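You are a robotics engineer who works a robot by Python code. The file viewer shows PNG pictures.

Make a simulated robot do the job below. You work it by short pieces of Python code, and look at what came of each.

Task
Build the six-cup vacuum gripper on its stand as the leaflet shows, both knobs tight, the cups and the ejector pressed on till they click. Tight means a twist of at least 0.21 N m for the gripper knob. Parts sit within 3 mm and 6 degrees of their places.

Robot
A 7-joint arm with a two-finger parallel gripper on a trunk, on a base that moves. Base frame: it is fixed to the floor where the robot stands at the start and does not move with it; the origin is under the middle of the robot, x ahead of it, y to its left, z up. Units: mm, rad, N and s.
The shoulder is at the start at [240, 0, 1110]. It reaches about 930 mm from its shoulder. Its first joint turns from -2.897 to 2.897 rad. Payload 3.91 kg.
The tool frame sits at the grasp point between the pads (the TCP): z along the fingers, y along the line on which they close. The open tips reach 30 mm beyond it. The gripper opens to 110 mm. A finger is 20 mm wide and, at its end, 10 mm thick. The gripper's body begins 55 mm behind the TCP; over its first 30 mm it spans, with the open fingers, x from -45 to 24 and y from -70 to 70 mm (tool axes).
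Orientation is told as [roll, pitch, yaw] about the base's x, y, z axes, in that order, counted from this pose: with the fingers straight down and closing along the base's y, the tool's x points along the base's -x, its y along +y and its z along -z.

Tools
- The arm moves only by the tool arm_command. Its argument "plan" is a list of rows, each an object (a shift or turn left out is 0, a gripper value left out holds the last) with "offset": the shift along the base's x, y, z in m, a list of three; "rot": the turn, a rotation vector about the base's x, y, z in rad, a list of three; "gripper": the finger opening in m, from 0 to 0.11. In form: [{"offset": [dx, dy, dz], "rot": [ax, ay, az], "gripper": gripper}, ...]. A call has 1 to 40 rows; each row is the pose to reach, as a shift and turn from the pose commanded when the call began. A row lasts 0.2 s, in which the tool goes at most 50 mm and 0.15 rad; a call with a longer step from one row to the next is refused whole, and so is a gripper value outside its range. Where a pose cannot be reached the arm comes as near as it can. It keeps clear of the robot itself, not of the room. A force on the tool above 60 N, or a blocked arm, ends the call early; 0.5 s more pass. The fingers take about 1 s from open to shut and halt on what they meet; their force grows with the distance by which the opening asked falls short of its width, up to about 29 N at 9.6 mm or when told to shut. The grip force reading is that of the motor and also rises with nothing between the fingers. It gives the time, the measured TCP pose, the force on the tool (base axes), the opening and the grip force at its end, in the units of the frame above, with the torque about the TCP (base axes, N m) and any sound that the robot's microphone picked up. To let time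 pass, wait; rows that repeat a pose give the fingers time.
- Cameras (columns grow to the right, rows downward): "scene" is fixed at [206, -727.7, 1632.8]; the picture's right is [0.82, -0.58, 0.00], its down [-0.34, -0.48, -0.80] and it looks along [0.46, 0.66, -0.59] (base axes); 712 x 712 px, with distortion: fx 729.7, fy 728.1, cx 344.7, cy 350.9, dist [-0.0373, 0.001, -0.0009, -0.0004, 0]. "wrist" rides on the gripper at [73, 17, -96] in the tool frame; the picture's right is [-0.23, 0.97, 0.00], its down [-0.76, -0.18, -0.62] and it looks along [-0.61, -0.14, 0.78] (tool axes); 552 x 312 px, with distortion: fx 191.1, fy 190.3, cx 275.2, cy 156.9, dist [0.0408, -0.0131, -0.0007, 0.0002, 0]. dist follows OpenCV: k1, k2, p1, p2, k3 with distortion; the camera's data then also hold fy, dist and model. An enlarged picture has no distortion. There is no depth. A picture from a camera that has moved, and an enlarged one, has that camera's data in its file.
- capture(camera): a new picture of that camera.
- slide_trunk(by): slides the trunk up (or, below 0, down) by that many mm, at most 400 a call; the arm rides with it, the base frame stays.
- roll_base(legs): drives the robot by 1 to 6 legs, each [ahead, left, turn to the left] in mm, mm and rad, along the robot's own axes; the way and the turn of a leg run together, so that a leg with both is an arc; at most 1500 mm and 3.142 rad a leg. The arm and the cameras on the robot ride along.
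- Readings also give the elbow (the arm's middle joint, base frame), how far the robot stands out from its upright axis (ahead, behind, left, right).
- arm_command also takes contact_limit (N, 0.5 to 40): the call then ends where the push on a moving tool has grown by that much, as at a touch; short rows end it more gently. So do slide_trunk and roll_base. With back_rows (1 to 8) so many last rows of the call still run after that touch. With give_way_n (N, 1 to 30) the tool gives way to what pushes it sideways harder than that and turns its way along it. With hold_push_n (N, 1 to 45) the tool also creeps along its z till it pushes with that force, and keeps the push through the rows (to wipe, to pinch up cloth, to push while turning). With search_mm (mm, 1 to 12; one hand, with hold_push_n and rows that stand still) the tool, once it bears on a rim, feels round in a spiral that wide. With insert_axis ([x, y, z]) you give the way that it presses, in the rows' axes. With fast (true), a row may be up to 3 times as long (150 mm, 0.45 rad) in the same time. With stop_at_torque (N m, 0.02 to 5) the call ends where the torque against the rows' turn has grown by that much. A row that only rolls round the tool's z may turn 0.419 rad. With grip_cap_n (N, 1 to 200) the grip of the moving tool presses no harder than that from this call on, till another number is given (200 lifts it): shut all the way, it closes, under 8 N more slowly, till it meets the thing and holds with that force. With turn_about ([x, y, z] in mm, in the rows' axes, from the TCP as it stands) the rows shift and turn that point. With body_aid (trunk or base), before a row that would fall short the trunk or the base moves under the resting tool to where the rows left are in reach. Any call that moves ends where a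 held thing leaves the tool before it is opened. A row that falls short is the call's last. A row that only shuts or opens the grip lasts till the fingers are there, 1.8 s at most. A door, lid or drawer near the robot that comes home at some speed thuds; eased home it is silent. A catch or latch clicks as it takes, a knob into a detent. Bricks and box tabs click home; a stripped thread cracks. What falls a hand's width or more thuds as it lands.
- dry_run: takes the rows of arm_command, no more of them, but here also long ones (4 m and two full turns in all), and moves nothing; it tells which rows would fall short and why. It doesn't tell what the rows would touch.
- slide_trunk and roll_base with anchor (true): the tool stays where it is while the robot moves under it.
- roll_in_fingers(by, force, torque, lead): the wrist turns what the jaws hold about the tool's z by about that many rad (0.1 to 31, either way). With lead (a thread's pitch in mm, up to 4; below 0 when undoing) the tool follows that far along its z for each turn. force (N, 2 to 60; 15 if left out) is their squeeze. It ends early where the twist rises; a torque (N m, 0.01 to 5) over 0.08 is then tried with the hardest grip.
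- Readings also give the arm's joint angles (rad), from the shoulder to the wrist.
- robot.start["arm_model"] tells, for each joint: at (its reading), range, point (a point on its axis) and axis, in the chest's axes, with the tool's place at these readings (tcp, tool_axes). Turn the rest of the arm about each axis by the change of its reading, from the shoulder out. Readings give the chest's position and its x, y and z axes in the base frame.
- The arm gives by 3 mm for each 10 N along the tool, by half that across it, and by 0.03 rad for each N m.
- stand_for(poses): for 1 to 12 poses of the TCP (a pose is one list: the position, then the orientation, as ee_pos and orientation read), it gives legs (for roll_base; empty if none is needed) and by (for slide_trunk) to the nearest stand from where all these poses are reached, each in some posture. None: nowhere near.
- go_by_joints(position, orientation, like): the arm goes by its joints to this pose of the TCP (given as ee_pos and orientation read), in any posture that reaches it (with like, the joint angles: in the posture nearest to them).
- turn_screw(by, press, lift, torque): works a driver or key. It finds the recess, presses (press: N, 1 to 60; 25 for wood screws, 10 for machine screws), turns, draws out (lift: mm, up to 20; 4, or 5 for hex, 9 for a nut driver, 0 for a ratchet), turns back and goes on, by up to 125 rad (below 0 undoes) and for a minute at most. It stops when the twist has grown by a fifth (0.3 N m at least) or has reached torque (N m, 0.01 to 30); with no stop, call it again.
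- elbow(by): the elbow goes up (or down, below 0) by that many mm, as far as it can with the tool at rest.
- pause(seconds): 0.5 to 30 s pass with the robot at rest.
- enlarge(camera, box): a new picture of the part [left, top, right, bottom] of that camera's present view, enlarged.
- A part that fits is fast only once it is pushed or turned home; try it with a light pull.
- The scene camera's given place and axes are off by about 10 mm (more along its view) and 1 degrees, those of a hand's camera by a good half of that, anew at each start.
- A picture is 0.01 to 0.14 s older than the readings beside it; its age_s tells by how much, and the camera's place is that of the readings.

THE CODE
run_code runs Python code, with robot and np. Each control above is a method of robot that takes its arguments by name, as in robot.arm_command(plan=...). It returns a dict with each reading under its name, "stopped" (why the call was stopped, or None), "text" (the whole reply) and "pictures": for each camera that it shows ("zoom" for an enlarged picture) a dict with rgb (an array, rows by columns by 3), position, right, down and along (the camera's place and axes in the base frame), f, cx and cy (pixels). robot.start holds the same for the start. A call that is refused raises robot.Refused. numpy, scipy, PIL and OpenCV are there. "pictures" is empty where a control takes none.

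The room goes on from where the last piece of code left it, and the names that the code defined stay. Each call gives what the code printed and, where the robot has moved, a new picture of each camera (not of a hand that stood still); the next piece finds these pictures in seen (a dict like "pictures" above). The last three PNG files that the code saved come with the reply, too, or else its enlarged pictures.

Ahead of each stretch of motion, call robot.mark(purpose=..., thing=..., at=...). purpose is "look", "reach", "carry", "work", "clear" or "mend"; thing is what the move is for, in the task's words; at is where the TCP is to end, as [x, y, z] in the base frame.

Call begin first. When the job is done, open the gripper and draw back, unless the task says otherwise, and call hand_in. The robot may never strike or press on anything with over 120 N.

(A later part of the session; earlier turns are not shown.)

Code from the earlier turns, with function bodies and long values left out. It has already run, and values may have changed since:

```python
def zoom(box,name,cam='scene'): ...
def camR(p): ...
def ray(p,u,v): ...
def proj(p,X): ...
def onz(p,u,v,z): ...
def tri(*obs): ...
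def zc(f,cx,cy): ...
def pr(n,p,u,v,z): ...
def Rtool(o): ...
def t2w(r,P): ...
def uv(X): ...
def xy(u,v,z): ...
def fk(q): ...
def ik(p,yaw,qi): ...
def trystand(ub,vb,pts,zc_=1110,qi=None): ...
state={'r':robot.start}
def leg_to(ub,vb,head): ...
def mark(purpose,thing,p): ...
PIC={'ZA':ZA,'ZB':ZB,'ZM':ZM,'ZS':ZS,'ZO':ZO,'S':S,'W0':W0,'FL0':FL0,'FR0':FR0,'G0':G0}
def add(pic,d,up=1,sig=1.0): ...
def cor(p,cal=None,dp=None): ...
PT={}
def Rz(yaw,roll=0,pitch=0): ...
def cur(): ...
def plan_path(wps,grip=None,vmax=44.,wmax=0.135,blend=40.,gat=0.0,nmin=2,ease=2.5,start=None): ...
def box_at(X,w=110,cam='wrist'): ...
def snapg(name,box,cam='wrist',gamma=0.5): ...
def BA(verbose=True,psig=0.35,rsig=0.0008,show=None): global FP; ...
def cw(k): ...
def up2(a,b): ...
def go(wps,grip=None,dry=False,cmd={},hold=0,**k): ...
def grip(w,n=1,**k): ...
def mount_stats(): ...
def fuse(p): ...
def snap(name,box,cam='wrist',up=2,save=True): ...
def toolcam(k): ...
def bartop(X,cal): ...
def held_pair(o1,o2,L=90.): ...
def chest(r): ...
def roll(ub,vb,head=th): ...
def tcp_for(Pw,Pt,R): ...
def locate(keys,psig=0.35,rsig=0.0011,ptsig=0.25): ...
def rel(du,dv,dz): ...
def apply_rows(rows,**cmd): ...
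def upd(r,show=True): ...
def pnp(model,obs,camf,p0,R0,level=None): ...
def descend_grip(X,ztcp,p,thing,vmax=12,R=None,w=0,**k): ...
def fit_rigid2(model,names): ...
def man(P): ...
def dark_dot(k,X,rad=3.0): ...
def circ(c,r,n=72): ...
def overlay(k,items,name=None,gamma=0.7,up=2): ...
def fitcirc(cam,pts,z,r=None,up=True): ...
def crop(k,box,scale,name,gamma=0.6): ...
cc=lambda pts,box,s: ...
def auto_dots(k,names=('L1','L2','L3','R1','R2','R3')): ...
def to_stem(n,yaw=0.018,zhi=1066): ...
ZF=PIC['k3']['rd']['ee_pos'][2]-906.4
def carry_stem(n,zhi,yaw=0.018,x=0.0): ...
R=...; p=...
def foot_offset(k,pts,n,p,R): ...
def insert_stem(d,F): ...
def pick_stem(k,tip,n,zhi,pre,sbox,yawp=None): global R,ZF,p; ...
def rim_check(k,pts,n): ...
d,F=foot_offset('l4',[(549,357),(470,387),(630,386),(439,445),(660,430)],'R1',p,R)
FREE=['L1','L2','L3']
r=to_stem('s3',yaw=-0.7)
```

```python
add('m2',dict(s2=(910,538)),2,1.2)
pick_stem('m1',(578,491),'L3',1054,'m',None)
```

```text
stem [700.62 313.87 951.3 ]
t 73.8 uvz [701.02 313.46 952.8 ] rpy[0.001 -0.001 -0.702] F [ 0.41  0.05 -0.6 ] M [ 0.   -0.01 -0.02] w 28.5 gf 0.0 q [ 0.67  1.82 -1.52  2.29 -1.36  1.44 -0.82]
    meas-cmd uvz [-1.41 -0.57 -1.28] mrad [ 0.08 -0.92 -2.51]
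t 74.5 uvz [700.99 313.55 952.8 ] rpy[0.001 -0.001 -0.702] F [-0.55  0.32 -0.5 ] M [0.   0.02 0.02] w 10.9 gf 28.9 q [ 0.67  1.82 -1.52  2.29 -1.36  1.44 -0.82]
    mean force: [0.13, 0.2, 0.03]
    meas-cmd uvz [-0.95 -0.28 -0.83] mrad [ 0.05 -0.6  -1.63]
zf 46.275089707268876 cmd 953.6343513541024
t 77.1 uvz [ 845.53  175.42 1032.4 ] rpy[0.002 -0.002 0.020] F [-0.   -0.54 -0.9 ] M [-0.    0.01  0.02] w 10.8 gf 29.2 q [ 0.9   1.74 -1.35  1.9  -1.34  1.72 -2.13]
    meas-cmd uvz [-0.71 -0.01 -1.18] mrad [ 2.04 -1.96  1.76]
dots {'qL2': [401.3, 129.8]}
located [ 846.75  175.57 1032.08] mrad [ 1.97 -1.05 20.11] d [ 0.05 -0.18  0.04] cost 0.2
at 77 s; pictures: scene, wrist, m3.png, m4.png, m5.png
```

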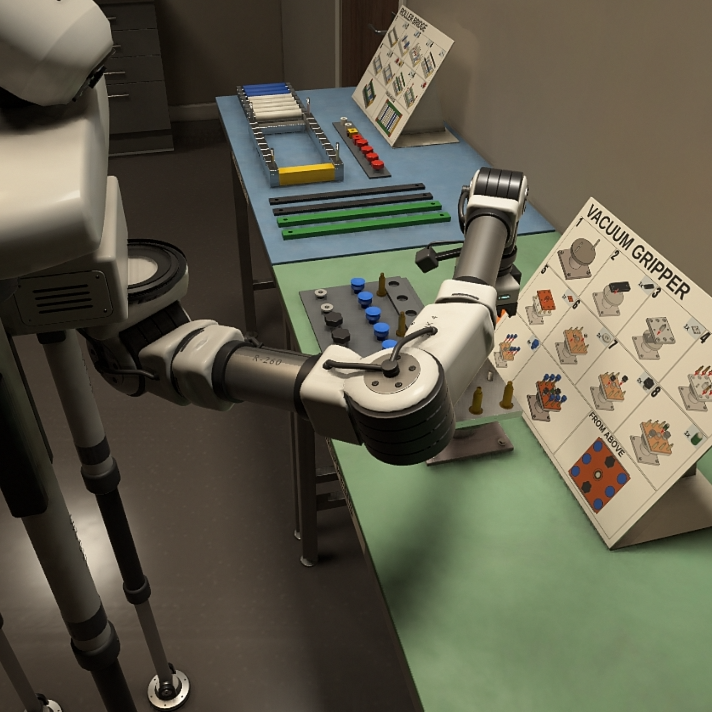

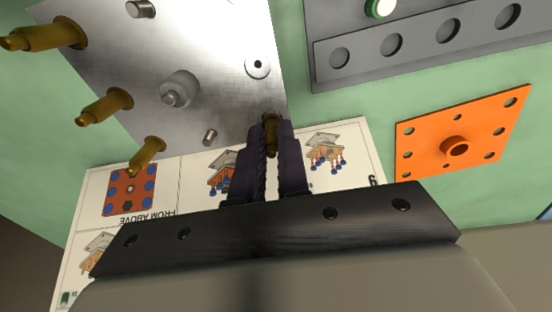

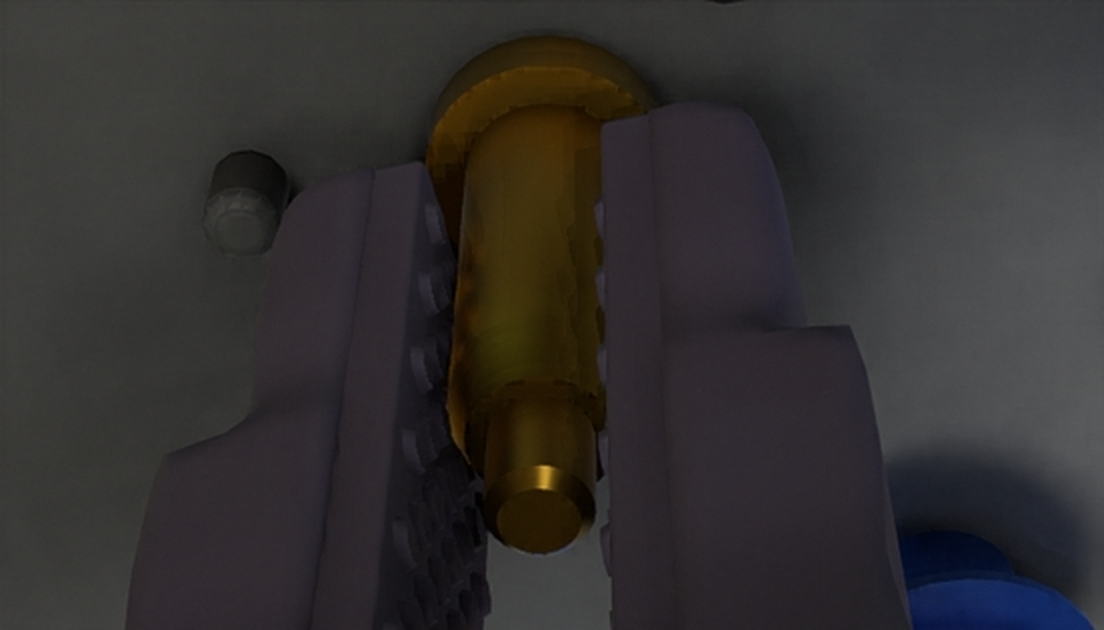

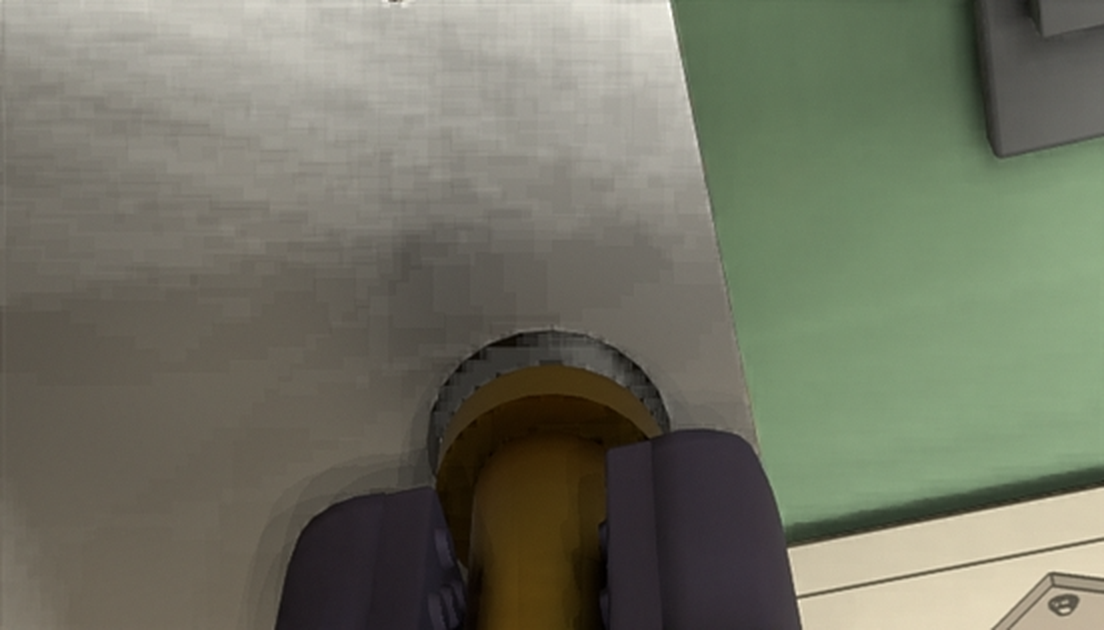

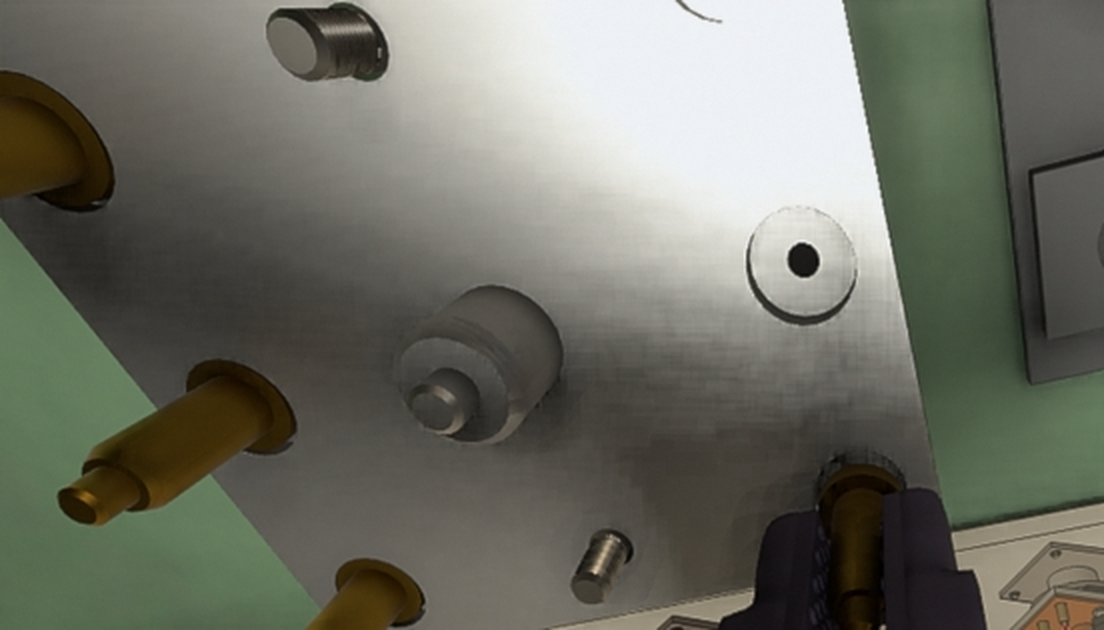

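```python
add('m5',dict(studN=(291,46),studF=(588,590),ptip=(433,409)),2,1.0); p,R=locate(['m5'])
def rim_check(k,pts,n):
    e=(uv([*fitcirc(cw(k),pts,983.8,9.5)[0][:2],0])-uv(PT['q'+n])); e[2]=0; print('rim - map',e[:2]); return e
e=rim_check('m4',[(550,329),(671,425),(429,432),(465,362),(630,360)],'L3')
d,F=foot_offset('m4',[(551,365),(470,395),(630,392),(440,455),(660,432)],'L3',p,R)
d=d+0.6*e
r=insert_stem(d,F); print('foot z now',r['ee_pos'][2]-ZF)
snap('m7',[222,80,322,137])
```

```text
located [ 846.84  175.73 1032.17] mrad [ 1.85 -0.81 20.33] d [ 0.19 -0.06  0.14] cost 2.8
rim - map [-0.09  0.38]
foot tool [-0.03 -0.05] e 0.12 foot z 985.9 need [-1.26 -0.34]
t 79.2 uvz [ 845.64  174.61 1024.8 ] rpy[0.002 -0.002 0.018] F [ 1.59 -0.24  0.7 ] M [ 0.02 -0.    0.  ] w 10.8 gf 28.5 q [ 0.91  1.73 -1.36  1.91 -1.35  1.71 -2.12]
    stopped in row 6: the force on the tool changed by as much as was asked; the commanded pose now lies on the row's line, as far along as the tool got
    cmd on line; meas-cmd [ 0.95 -0.71  0.  ]
foot z now 978.5249102927311
at 79 s; pictures: scene, wrist, m7.png
```

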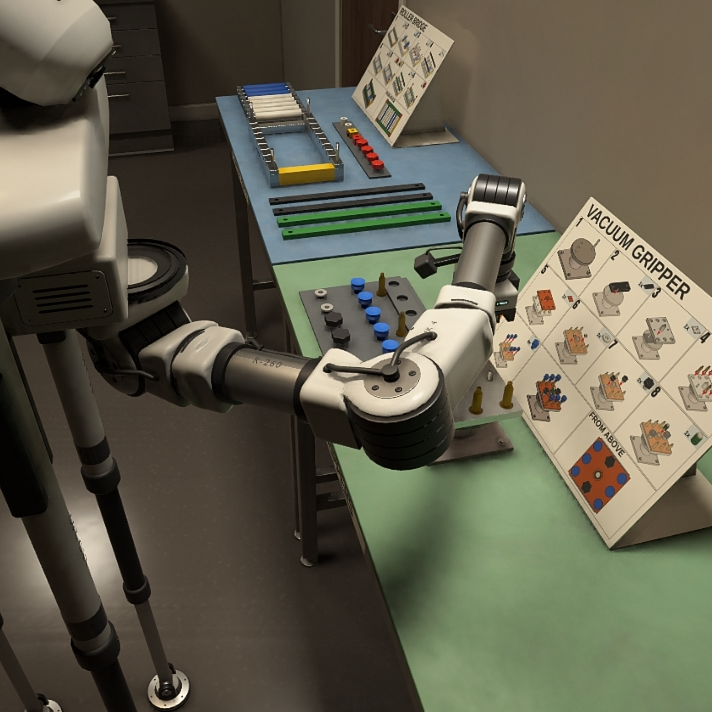

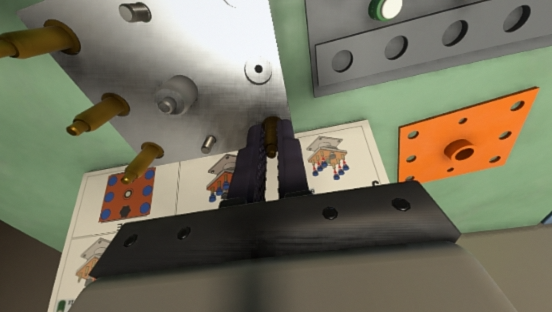

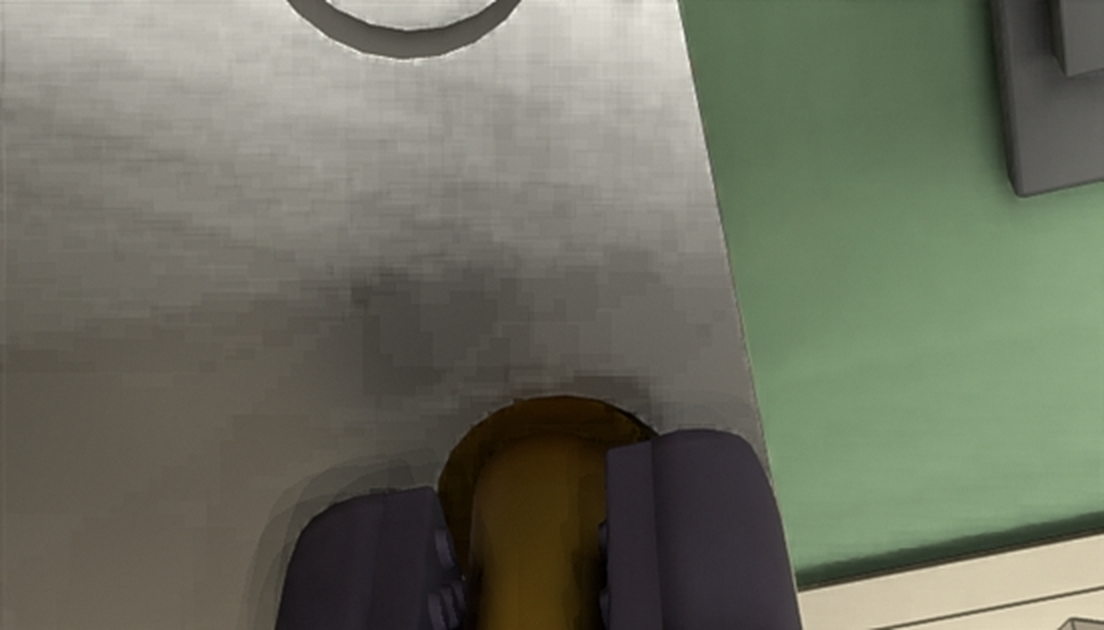

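```python
FREE=['L1','L2']
PT['s2']=tri((cw('m2'),*up2(910,538)),(cw('ZB'),458,42),(cw('i3'),*up2(511,447)))[0]; print(uv(PT['s2']))
r=to_stem('s2')
snap('n1',[222,85,322,142])
```

```text
[791.55 353.73 950.79]
t 79.9 uvz [ 845.64  174.61 1024.8 ] rpy[0.000 -0.002 0.018] F [-0.05  0.95  0.  ] M [-0.01  0.05  0.03] w 27.6 gf 0.1 q [ 0.91  1.73 -1.36  1.91 -1.35  1.71 -2.12]
    mean force: [0.24, 0.16, -0.06]
    meas-cmd uvz [ 0.95 -0.71  0.  ] mrad [-0.68 -1.31 -0.86]
t 82.3 uvz [791.4 353.1 989.2] rpy[0.000 -0.002 0.018] F [ 0.29 -1.28 -0.7 ] M [0.02 0.01 0.02] w 27.6 gf 0.1 q [ 0.52  1.8  -1.49  1.95 -1.33  1.55 -1.72]
    meas-cmd uvz [-0.15 -0.64 -0.8 ] mrad [ 0.04 -2.   -0.24]
at 82 s; pictures: scene, wrist, n1.png
```

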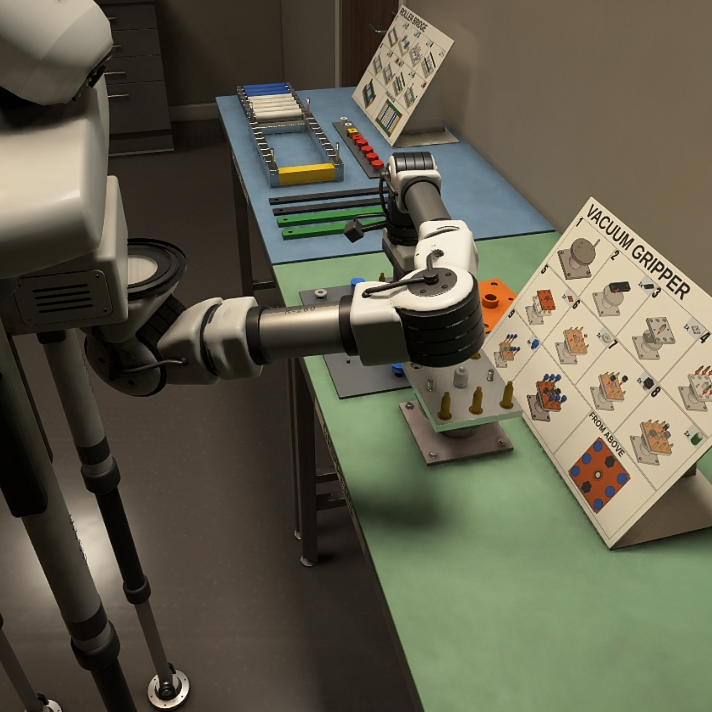

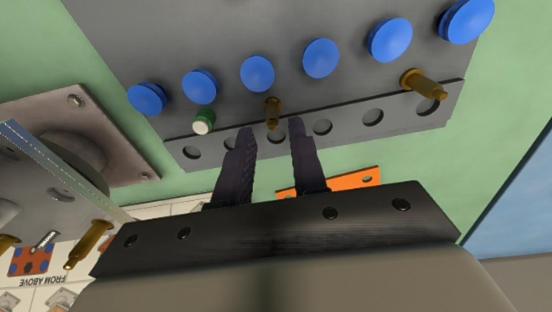

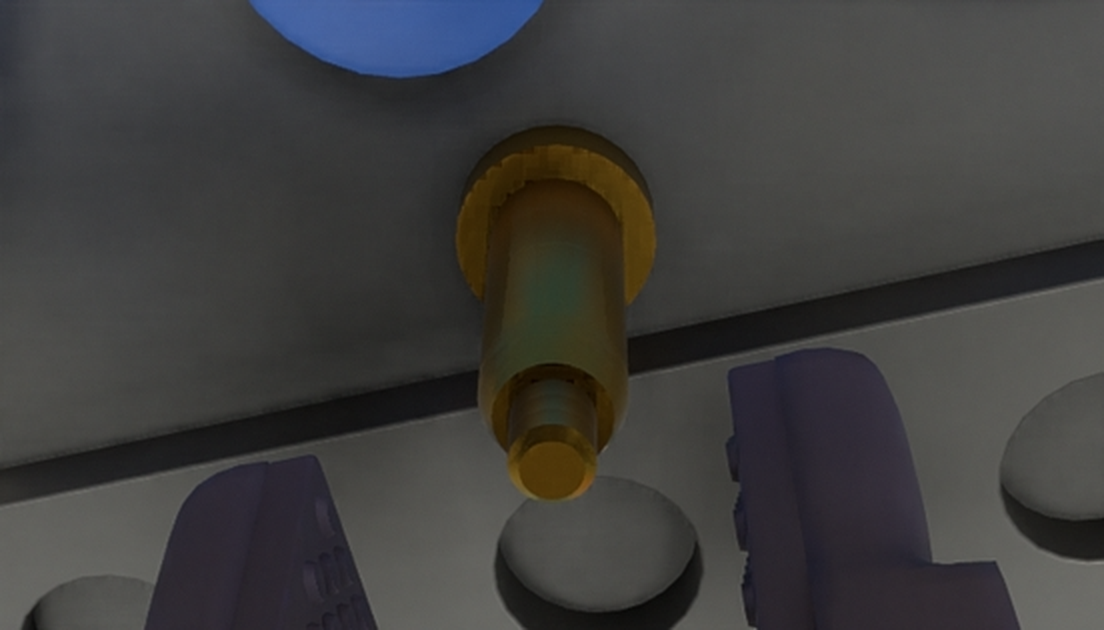

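```python
pick_stem('n1',(552,470),'L2',1054,'n',None)
```

```text
stem [792.12 352.75 951.3 ]
t 84.3 uvz [792.53 352.68 955.  ] rpy[0.002 -0.002 0.018] F [-0.15 -0.7   0.5 ] M [ 0.02  0.02 -0.01] w 27.6 gf 0.0 q [ 0.52  1.76 -1.56  1.97 -1.4   1.51 -1.71]
    meas-cmd uvz [ 0.96 -0.78  1.57] mrad [ 2.02 -1.26 -0.16]
t 85.1 uvz [792.4  352.73 954.8 ] rpy[0.000 -0.002 0.018] F [-0.84 -0.87 -0.9 ] M [-0.01  0.03  0.05] w 10.7 gf 29.3 q [ 0.52  1.76 -1.56  1.97 -1.4   1.51 -1.71]
    mean force: [-0.02, -0.06, -0.09]
    meas-cmd uvz [ 0.49 -0.45  0.82] mrad [-0.68 -0.86 -0.1 ]
zf 47.43182150858627 cmd 953.979301825467
t 87.5 uvz [ 803.17  174.79 1034.1 ] rpy[0.000 -0.002 0.018] F [ 0.15  0.17 -0.6 ] M [-0.01  0.01  0.01] w 10.6 gf 28.9 q [ 0.98  1.77 -1.33  2.05 -1.28  1.69 -2.05]
    meas-cmd uvz [ 1.41  0.38 -0.63] mrad [ 0.04 -2.   -0.24]
dots {'qL1': [399.7, 130.0]}
located [ 801.92  175.35 1033.56] mrad [ 0.51 -1.84 18.9 ] d [ 0.16 -0.22  0.07] cost 0.5
at 88 s; pictures: scene, wrist, n3.png, n4.png, n5.png
```

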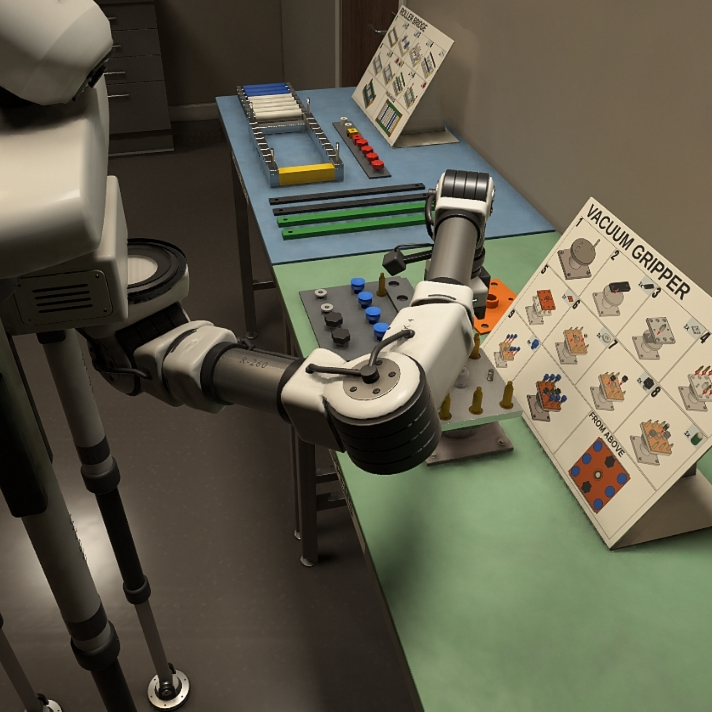

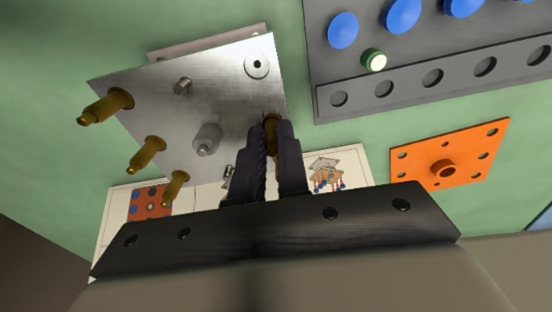

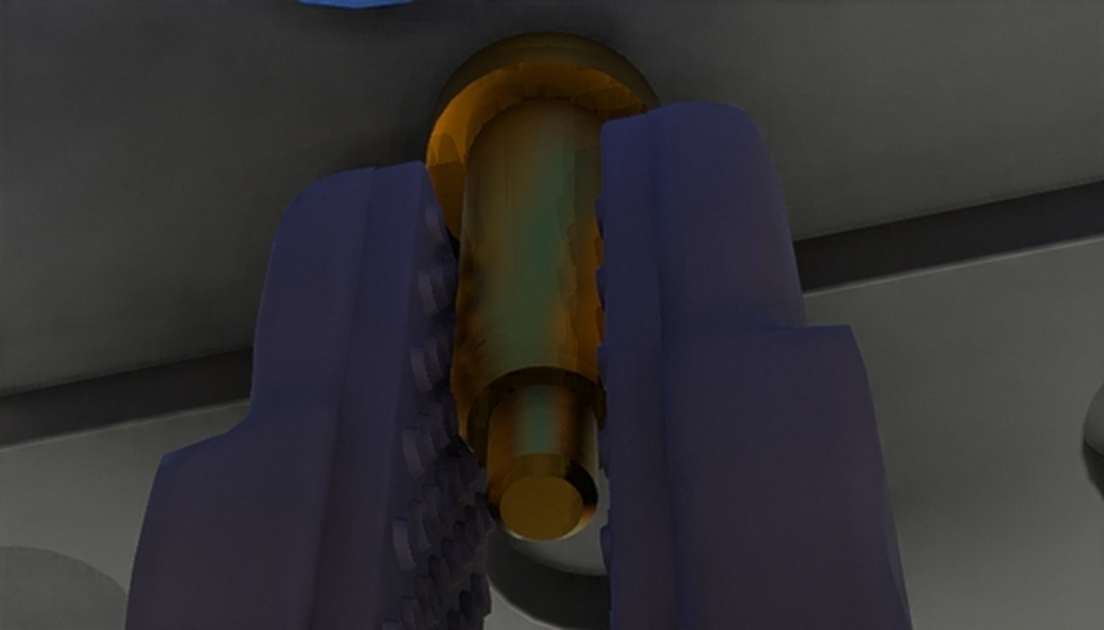

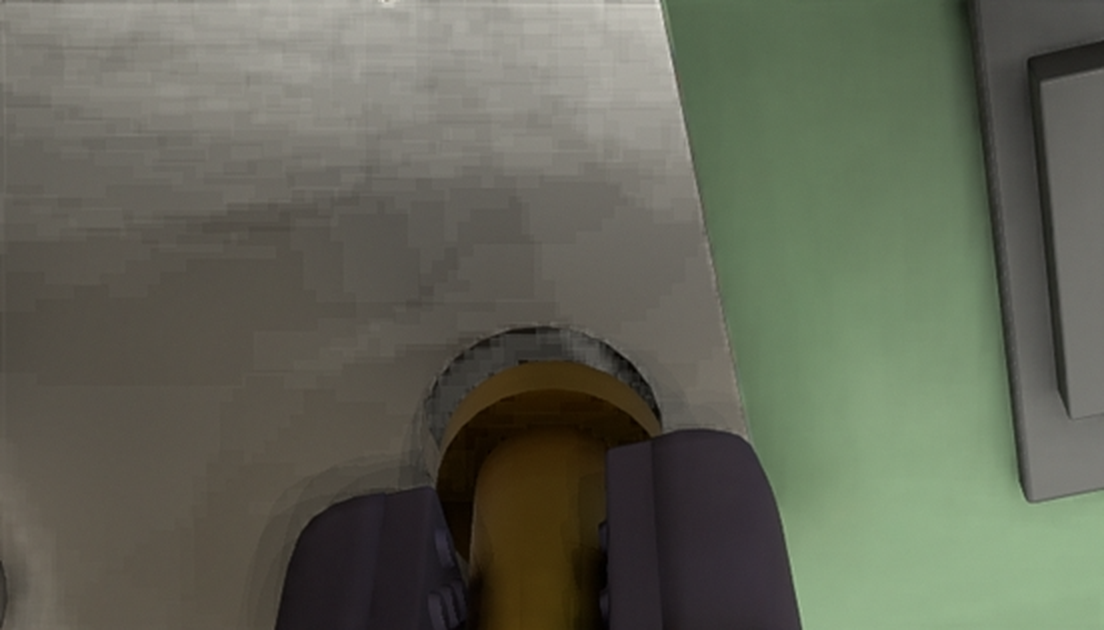

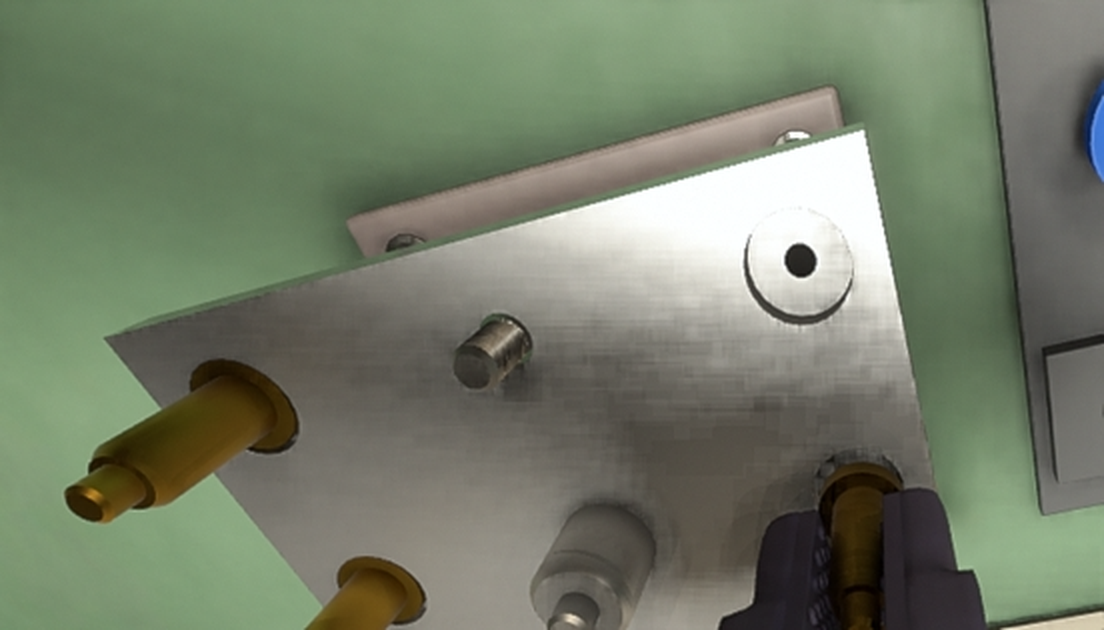

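```python
add('n5',dict(studN=(473,371)),2,1.0); p,R=locate(['n5'])
e=rim_check('n4',[(542,326),(662,420),(424,428),(460,358),(622,357)],'L2')
d,F=foot_offset('n4',[(551,361),(470,391),(630,387),(440,450),(660,427)],'L2',p,R)
d=d+0.7*e
r=insert_stem(d,F); print('foot z now',r['ee_pos'][2]-ZF)
snap('n7',[222,80,322,137])
```

```text
located [ 801.89  175.25 1033.7 ] mrad [ 0.43 -1.77 18.91] d [ 0.09 -0.3   0.2 ] cost 1.0
rim - map [-0.14  0.21]
foot tool [-0.21 -0.09] e 0.06 foot z 986.3 need [-1.02 -0.78]
t 89.5 uvz [ 800.88  174.33 1025.9 ] rpy[0.000 -0.002 0.018] F [-0.24  0.34  1.  ] M [ 0.01 -0.03 -0.01] w 10.6 gf 29.4 q [ 0.98  1.76 -1.34  2.06 -1.3   1.68 -2.04]
    stopped in row 6: the force on the tool changed by as much as was asked; the commanded pose now lies on the row's line, as far along as the tool got
    cmd on line; meas-cmd [-0.25  0.42  0.  ]
foot z now 978.4681784914138
at 89 s; pictures: scene, wrist, n7.png
```

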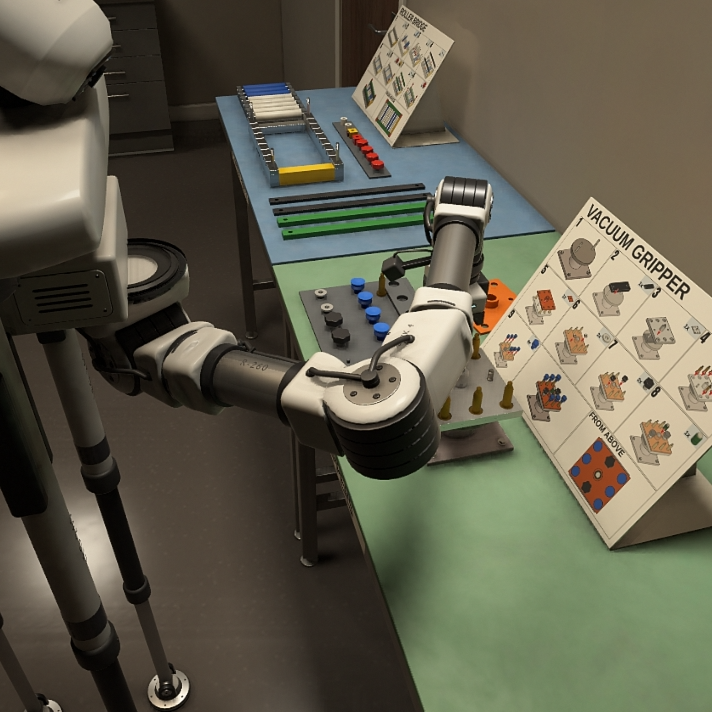

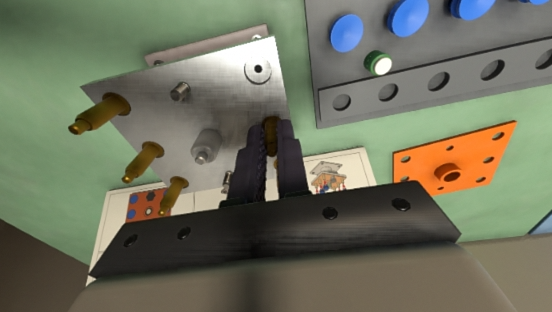

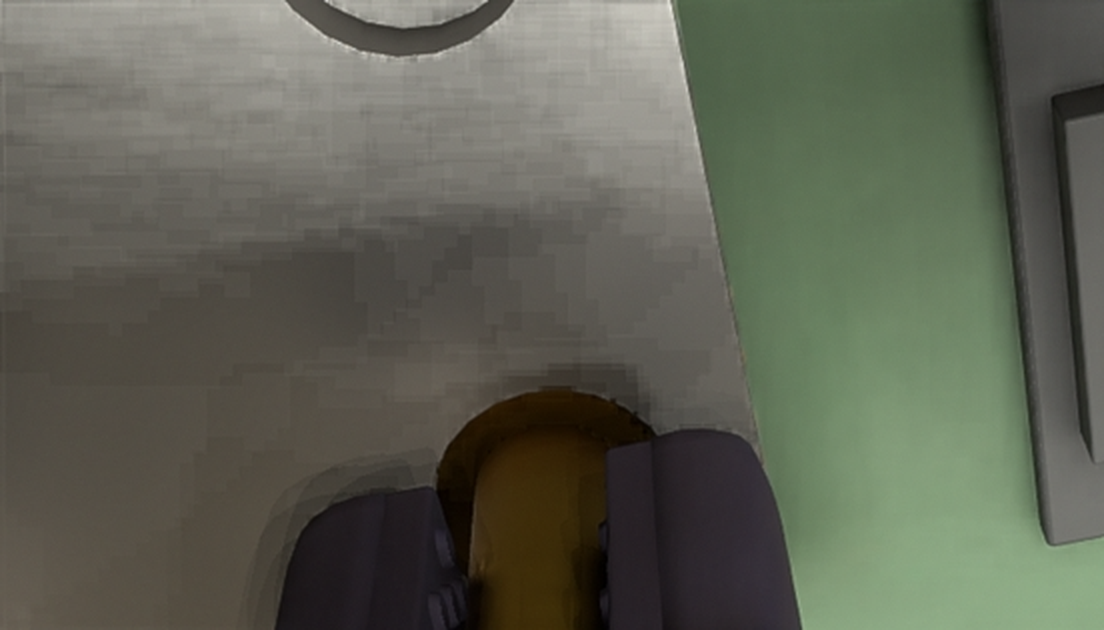

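```python
FREE=['L1']
r=to_stem('s1'); print('elbow',uv(r['elbow']))
snap('o1',[222,85,322,142]); snap('o2',[385,320,535,470],'scene')
```

```text
t 90.2 uvz [ 800.88  174.33 1025.8 ] rpy[0.000 -0.002 0.018] F [-0.15 -0.7  -0.3 ] M [-0.02 -0.02  0.  ] w 27.7 gf 0.0 q [ 0.98  1.76 -1.34  2.06 -1.3   1.68 -2.04]
    mean force: [0.13, 0.02, -0.06]
    meas-cmd uvz [-0.25  0.42 -0.1 ] mrad [ 0.02 -1.3  -0.16]
t 93.2 uvz [792.42 480.68 989.9 ] rpy[0.000 -0.002 0.018] F [ 0.15  0.7  -0.5 ] M [ 0.01 -0.03  0.01] w 27.7 gf 0.0 q [ 0.16  1.8  -1.56  1.68 -1.34  1.56 -1.64]
    meas-cmd uvz [-0.14 -0.97 -0.1 ] mrad [ 0.04 -2.   -0.24]
elbow [ 743.39  124.12 1193.2 ]
at 93 s; pictures: scene, wrist, o1.png, o2.png
```

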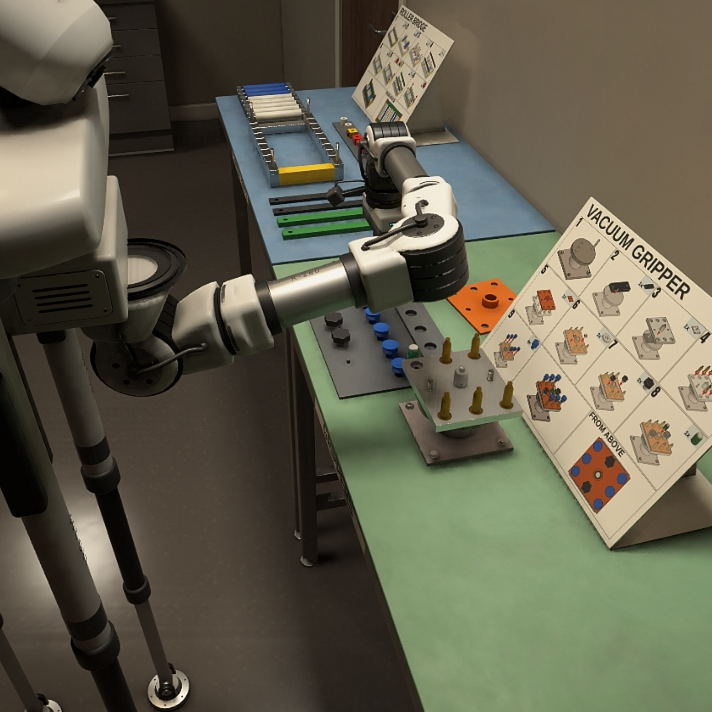

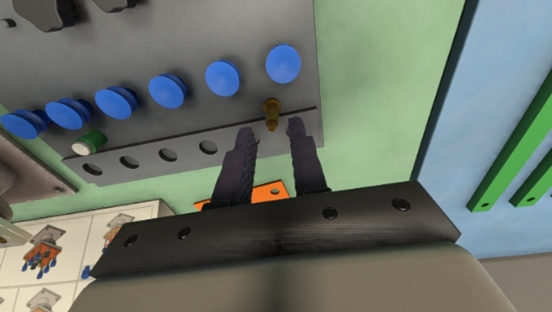

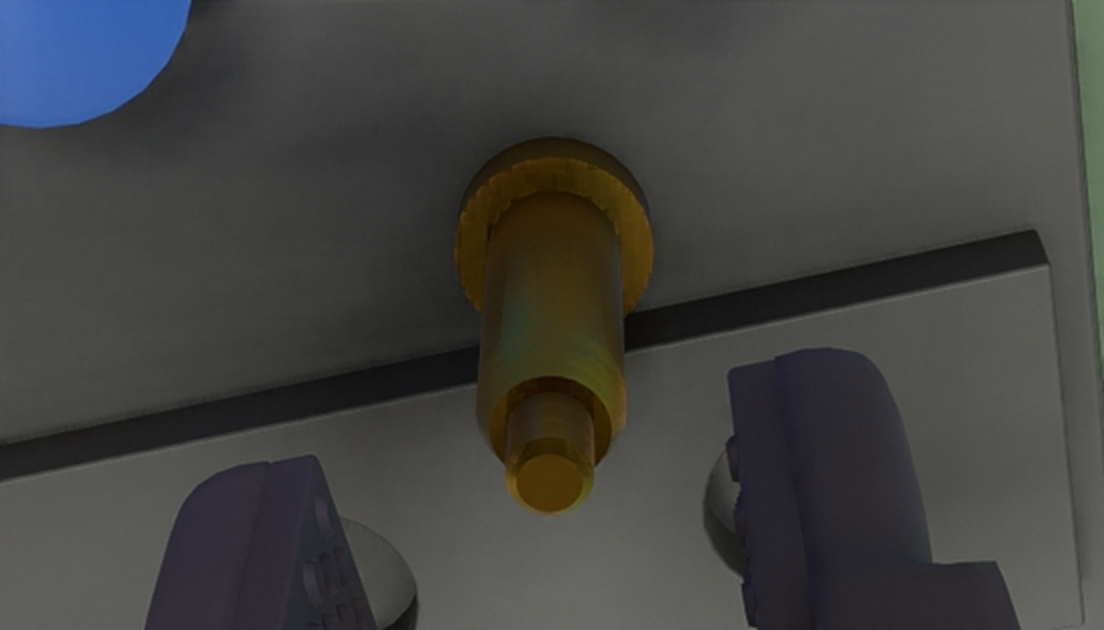

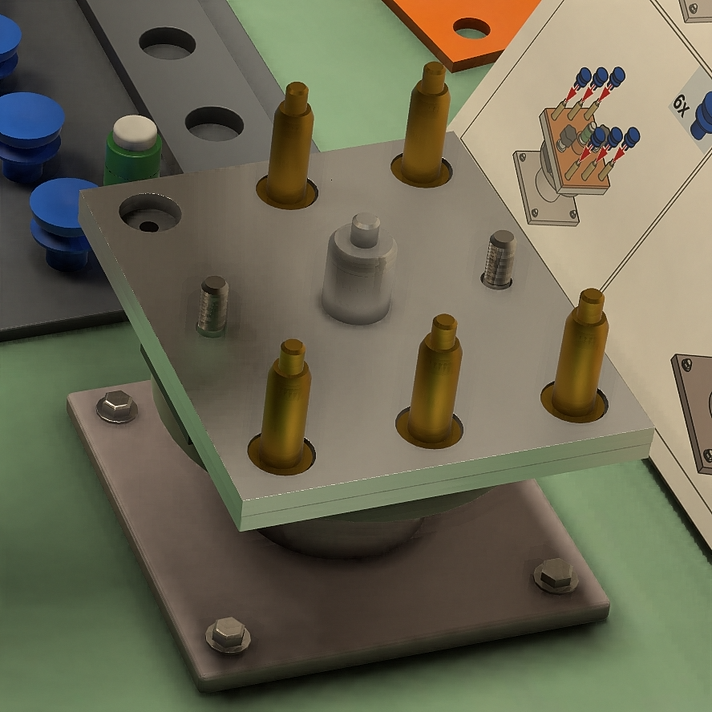

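```python
pick_stem('o1',(549,483),'L1',1054,'o',None)
```

```text
stem [792.85 480.98 951.3 ]
t 95.1 uvz [793.51 481.75 953.6 ] rpy[0.002 -0.002 0.018] F [-0.26  0.11  0.3 ] M [0.01 0.01 0.04] w 27.7 gf 0.0 q [ 0.15  1.76 -1.61  1.69 -1.39  1.51 -1.63]
    meas-cmd uvz [-0.14  0.99  0.04] mrad [ 2.02 -1.26 -0.16]
t 96.1 uvz [793.38 481.81 953.6 ] rpy[0.002 -0.002 0.018] F [-0.41 -0.05 -0.4 ] M [ 0.01 -0.01  0.01] w 10.6 gf 28.6 q [ 0.15  1.76 -1.61  1.7  -1.39  1.51 -1.63]
    mean force: [-0.18, 0.0, 0.2]
    meas-cmd uvz [-0.22  0.7   0.03] mrad [ 1.31 -0.82 -0.1 ]
zf 47.35660022327613 cmd 953.5714202358942
t 99.1 uvz [ 757.27  172.78 1035.1 ] rpy[0.000 -0.003 0.020] F [-0.11 -0.26  0.4 ] M [0.01 0.03 0.03] w 10.6 gf 29.2 q [ 1.05  1.76 -1.29  2.2  -1.25  1.69 -1.97]
    meas-cmd uvz [-0.01 -0.61  0.44] mrad [ 0.06 -3.    1.76]
dots {}
located [ 757.03  173.34 1033.79] mrad [ 0.53 -2.16 20.08] d [0. 0. 0.] cost 0.0
at 99 s; pictures: scene, wrist, o3.png, o4.png, o5.png
```

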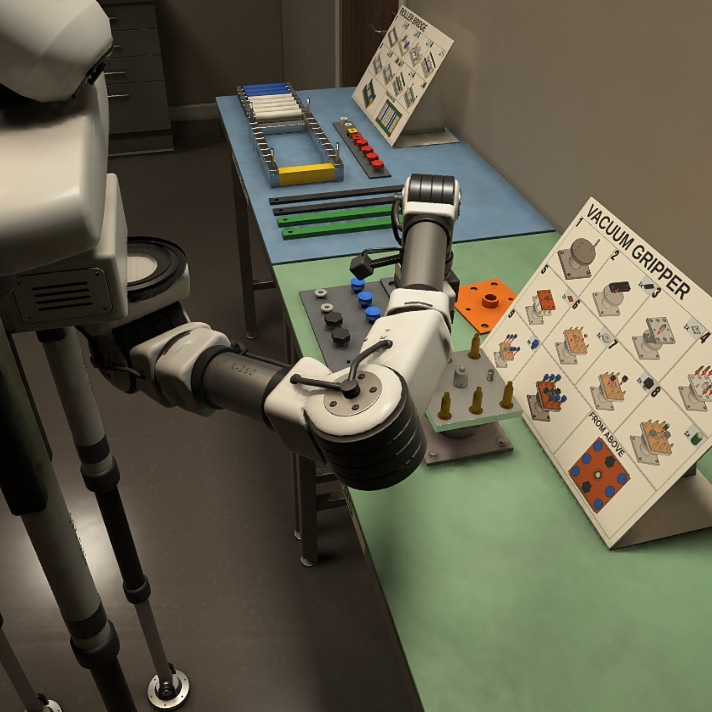

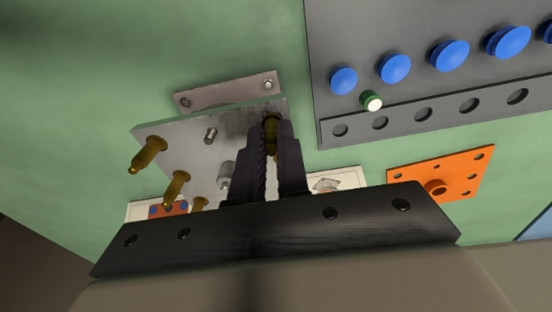

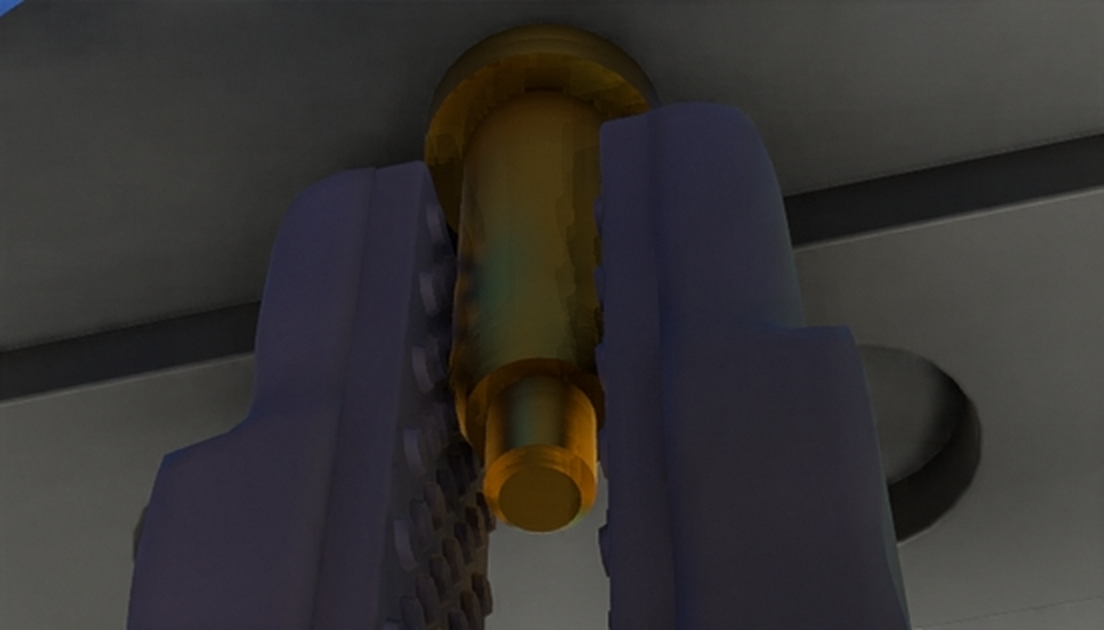

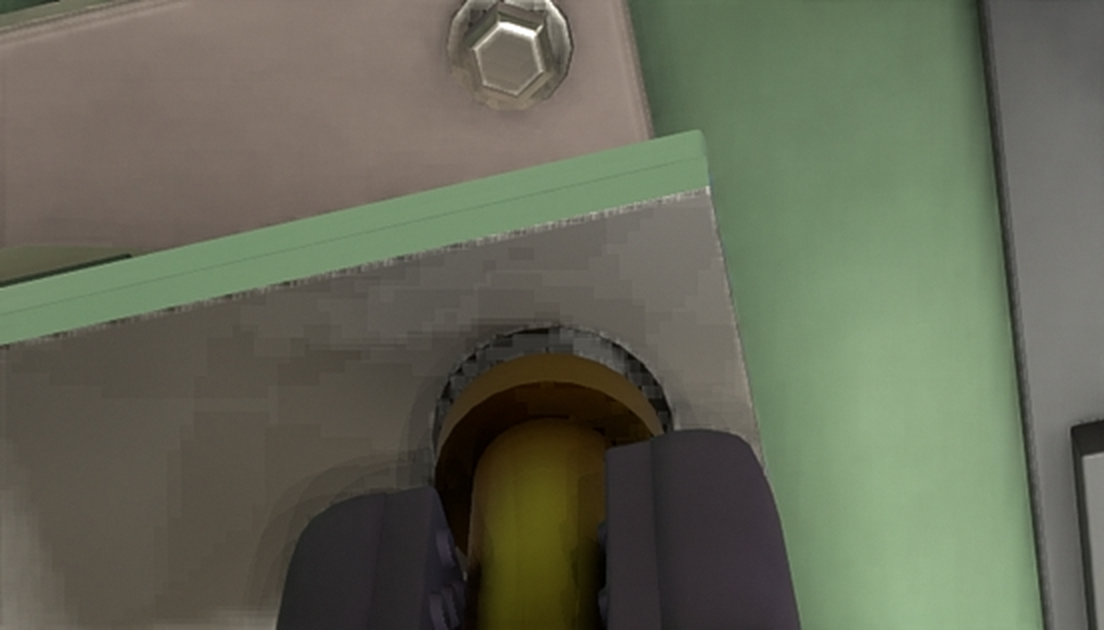

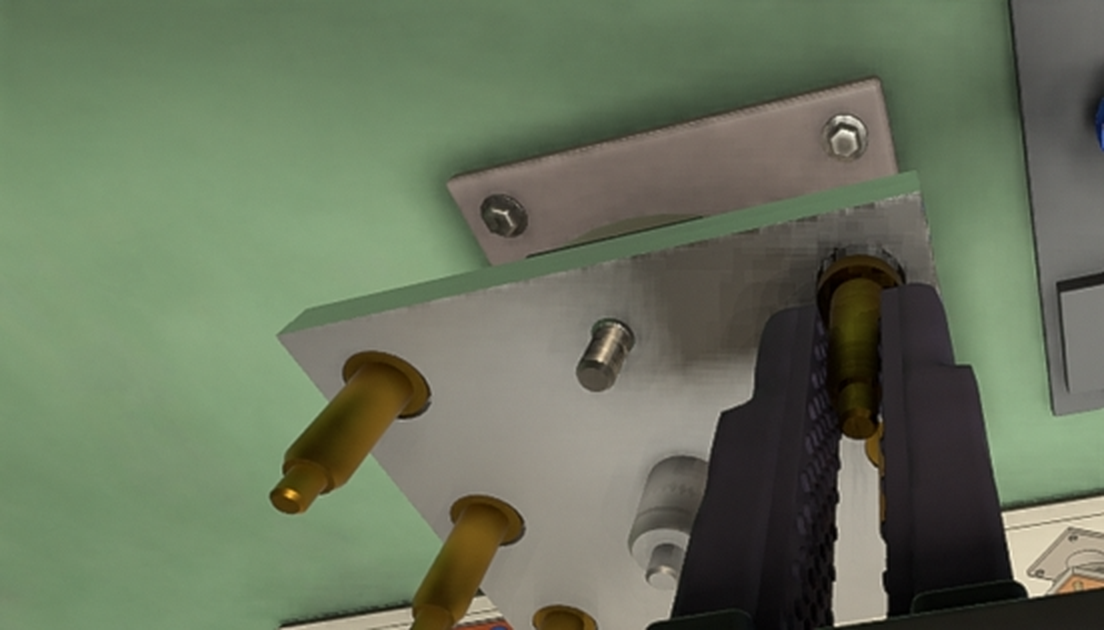

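```python
add('o5',dict(studN=(595,377),boltFR=(499,219),boltFL=(845,140)),2,1.0); p,R=locate(['o5'])
e=rim_check('o4',[(553,325),(674,425),(432,428),(468,358),(635,357)],'L1')
d,F=foot_offset('o4',[(550,353),(470,382),(630,381),(438,440),(660,424)],'L1',p,R)
d=d+0.8*e
r=insert_stem(d,F); print('foot z now',r['ee_pos'][2]-ZF)
snap('o7',[222,80,322,137])
```

```text
located [ 757.41  173.18 1033.99] mrad [ 0.52 -2.66 20.19] d [ 0.3  -0.29  0.2 ] cost 1.9
rim - map [ 0.06 -0.09]
foot tool [ 0.47 -0.08] e 0.04 foot z 986.6 need [-0.4   0.27]
t 101.2 uvz [ 756.66  174.05 1025.6 ] rpy[0.000 -0.002 0.018] F [ 0.2  -0.24  0.3 ] M [-0.   -0.02  0.  ] w 10.6 gf 29.0 q [ 1.05  1.75 -1.3   2.21 -1.27  1.68 -1.97]
    stopped in row 6: the force on the tool changed by as much as was asked; the commanded pose now lies on the row's line, as far along as the tool got
    cmd on line; meas-cmd [-0.26  0.67  0.  ]
foot z now 978.2433997767238
at 101 s; pictures: scene, wrist, o7.png
```

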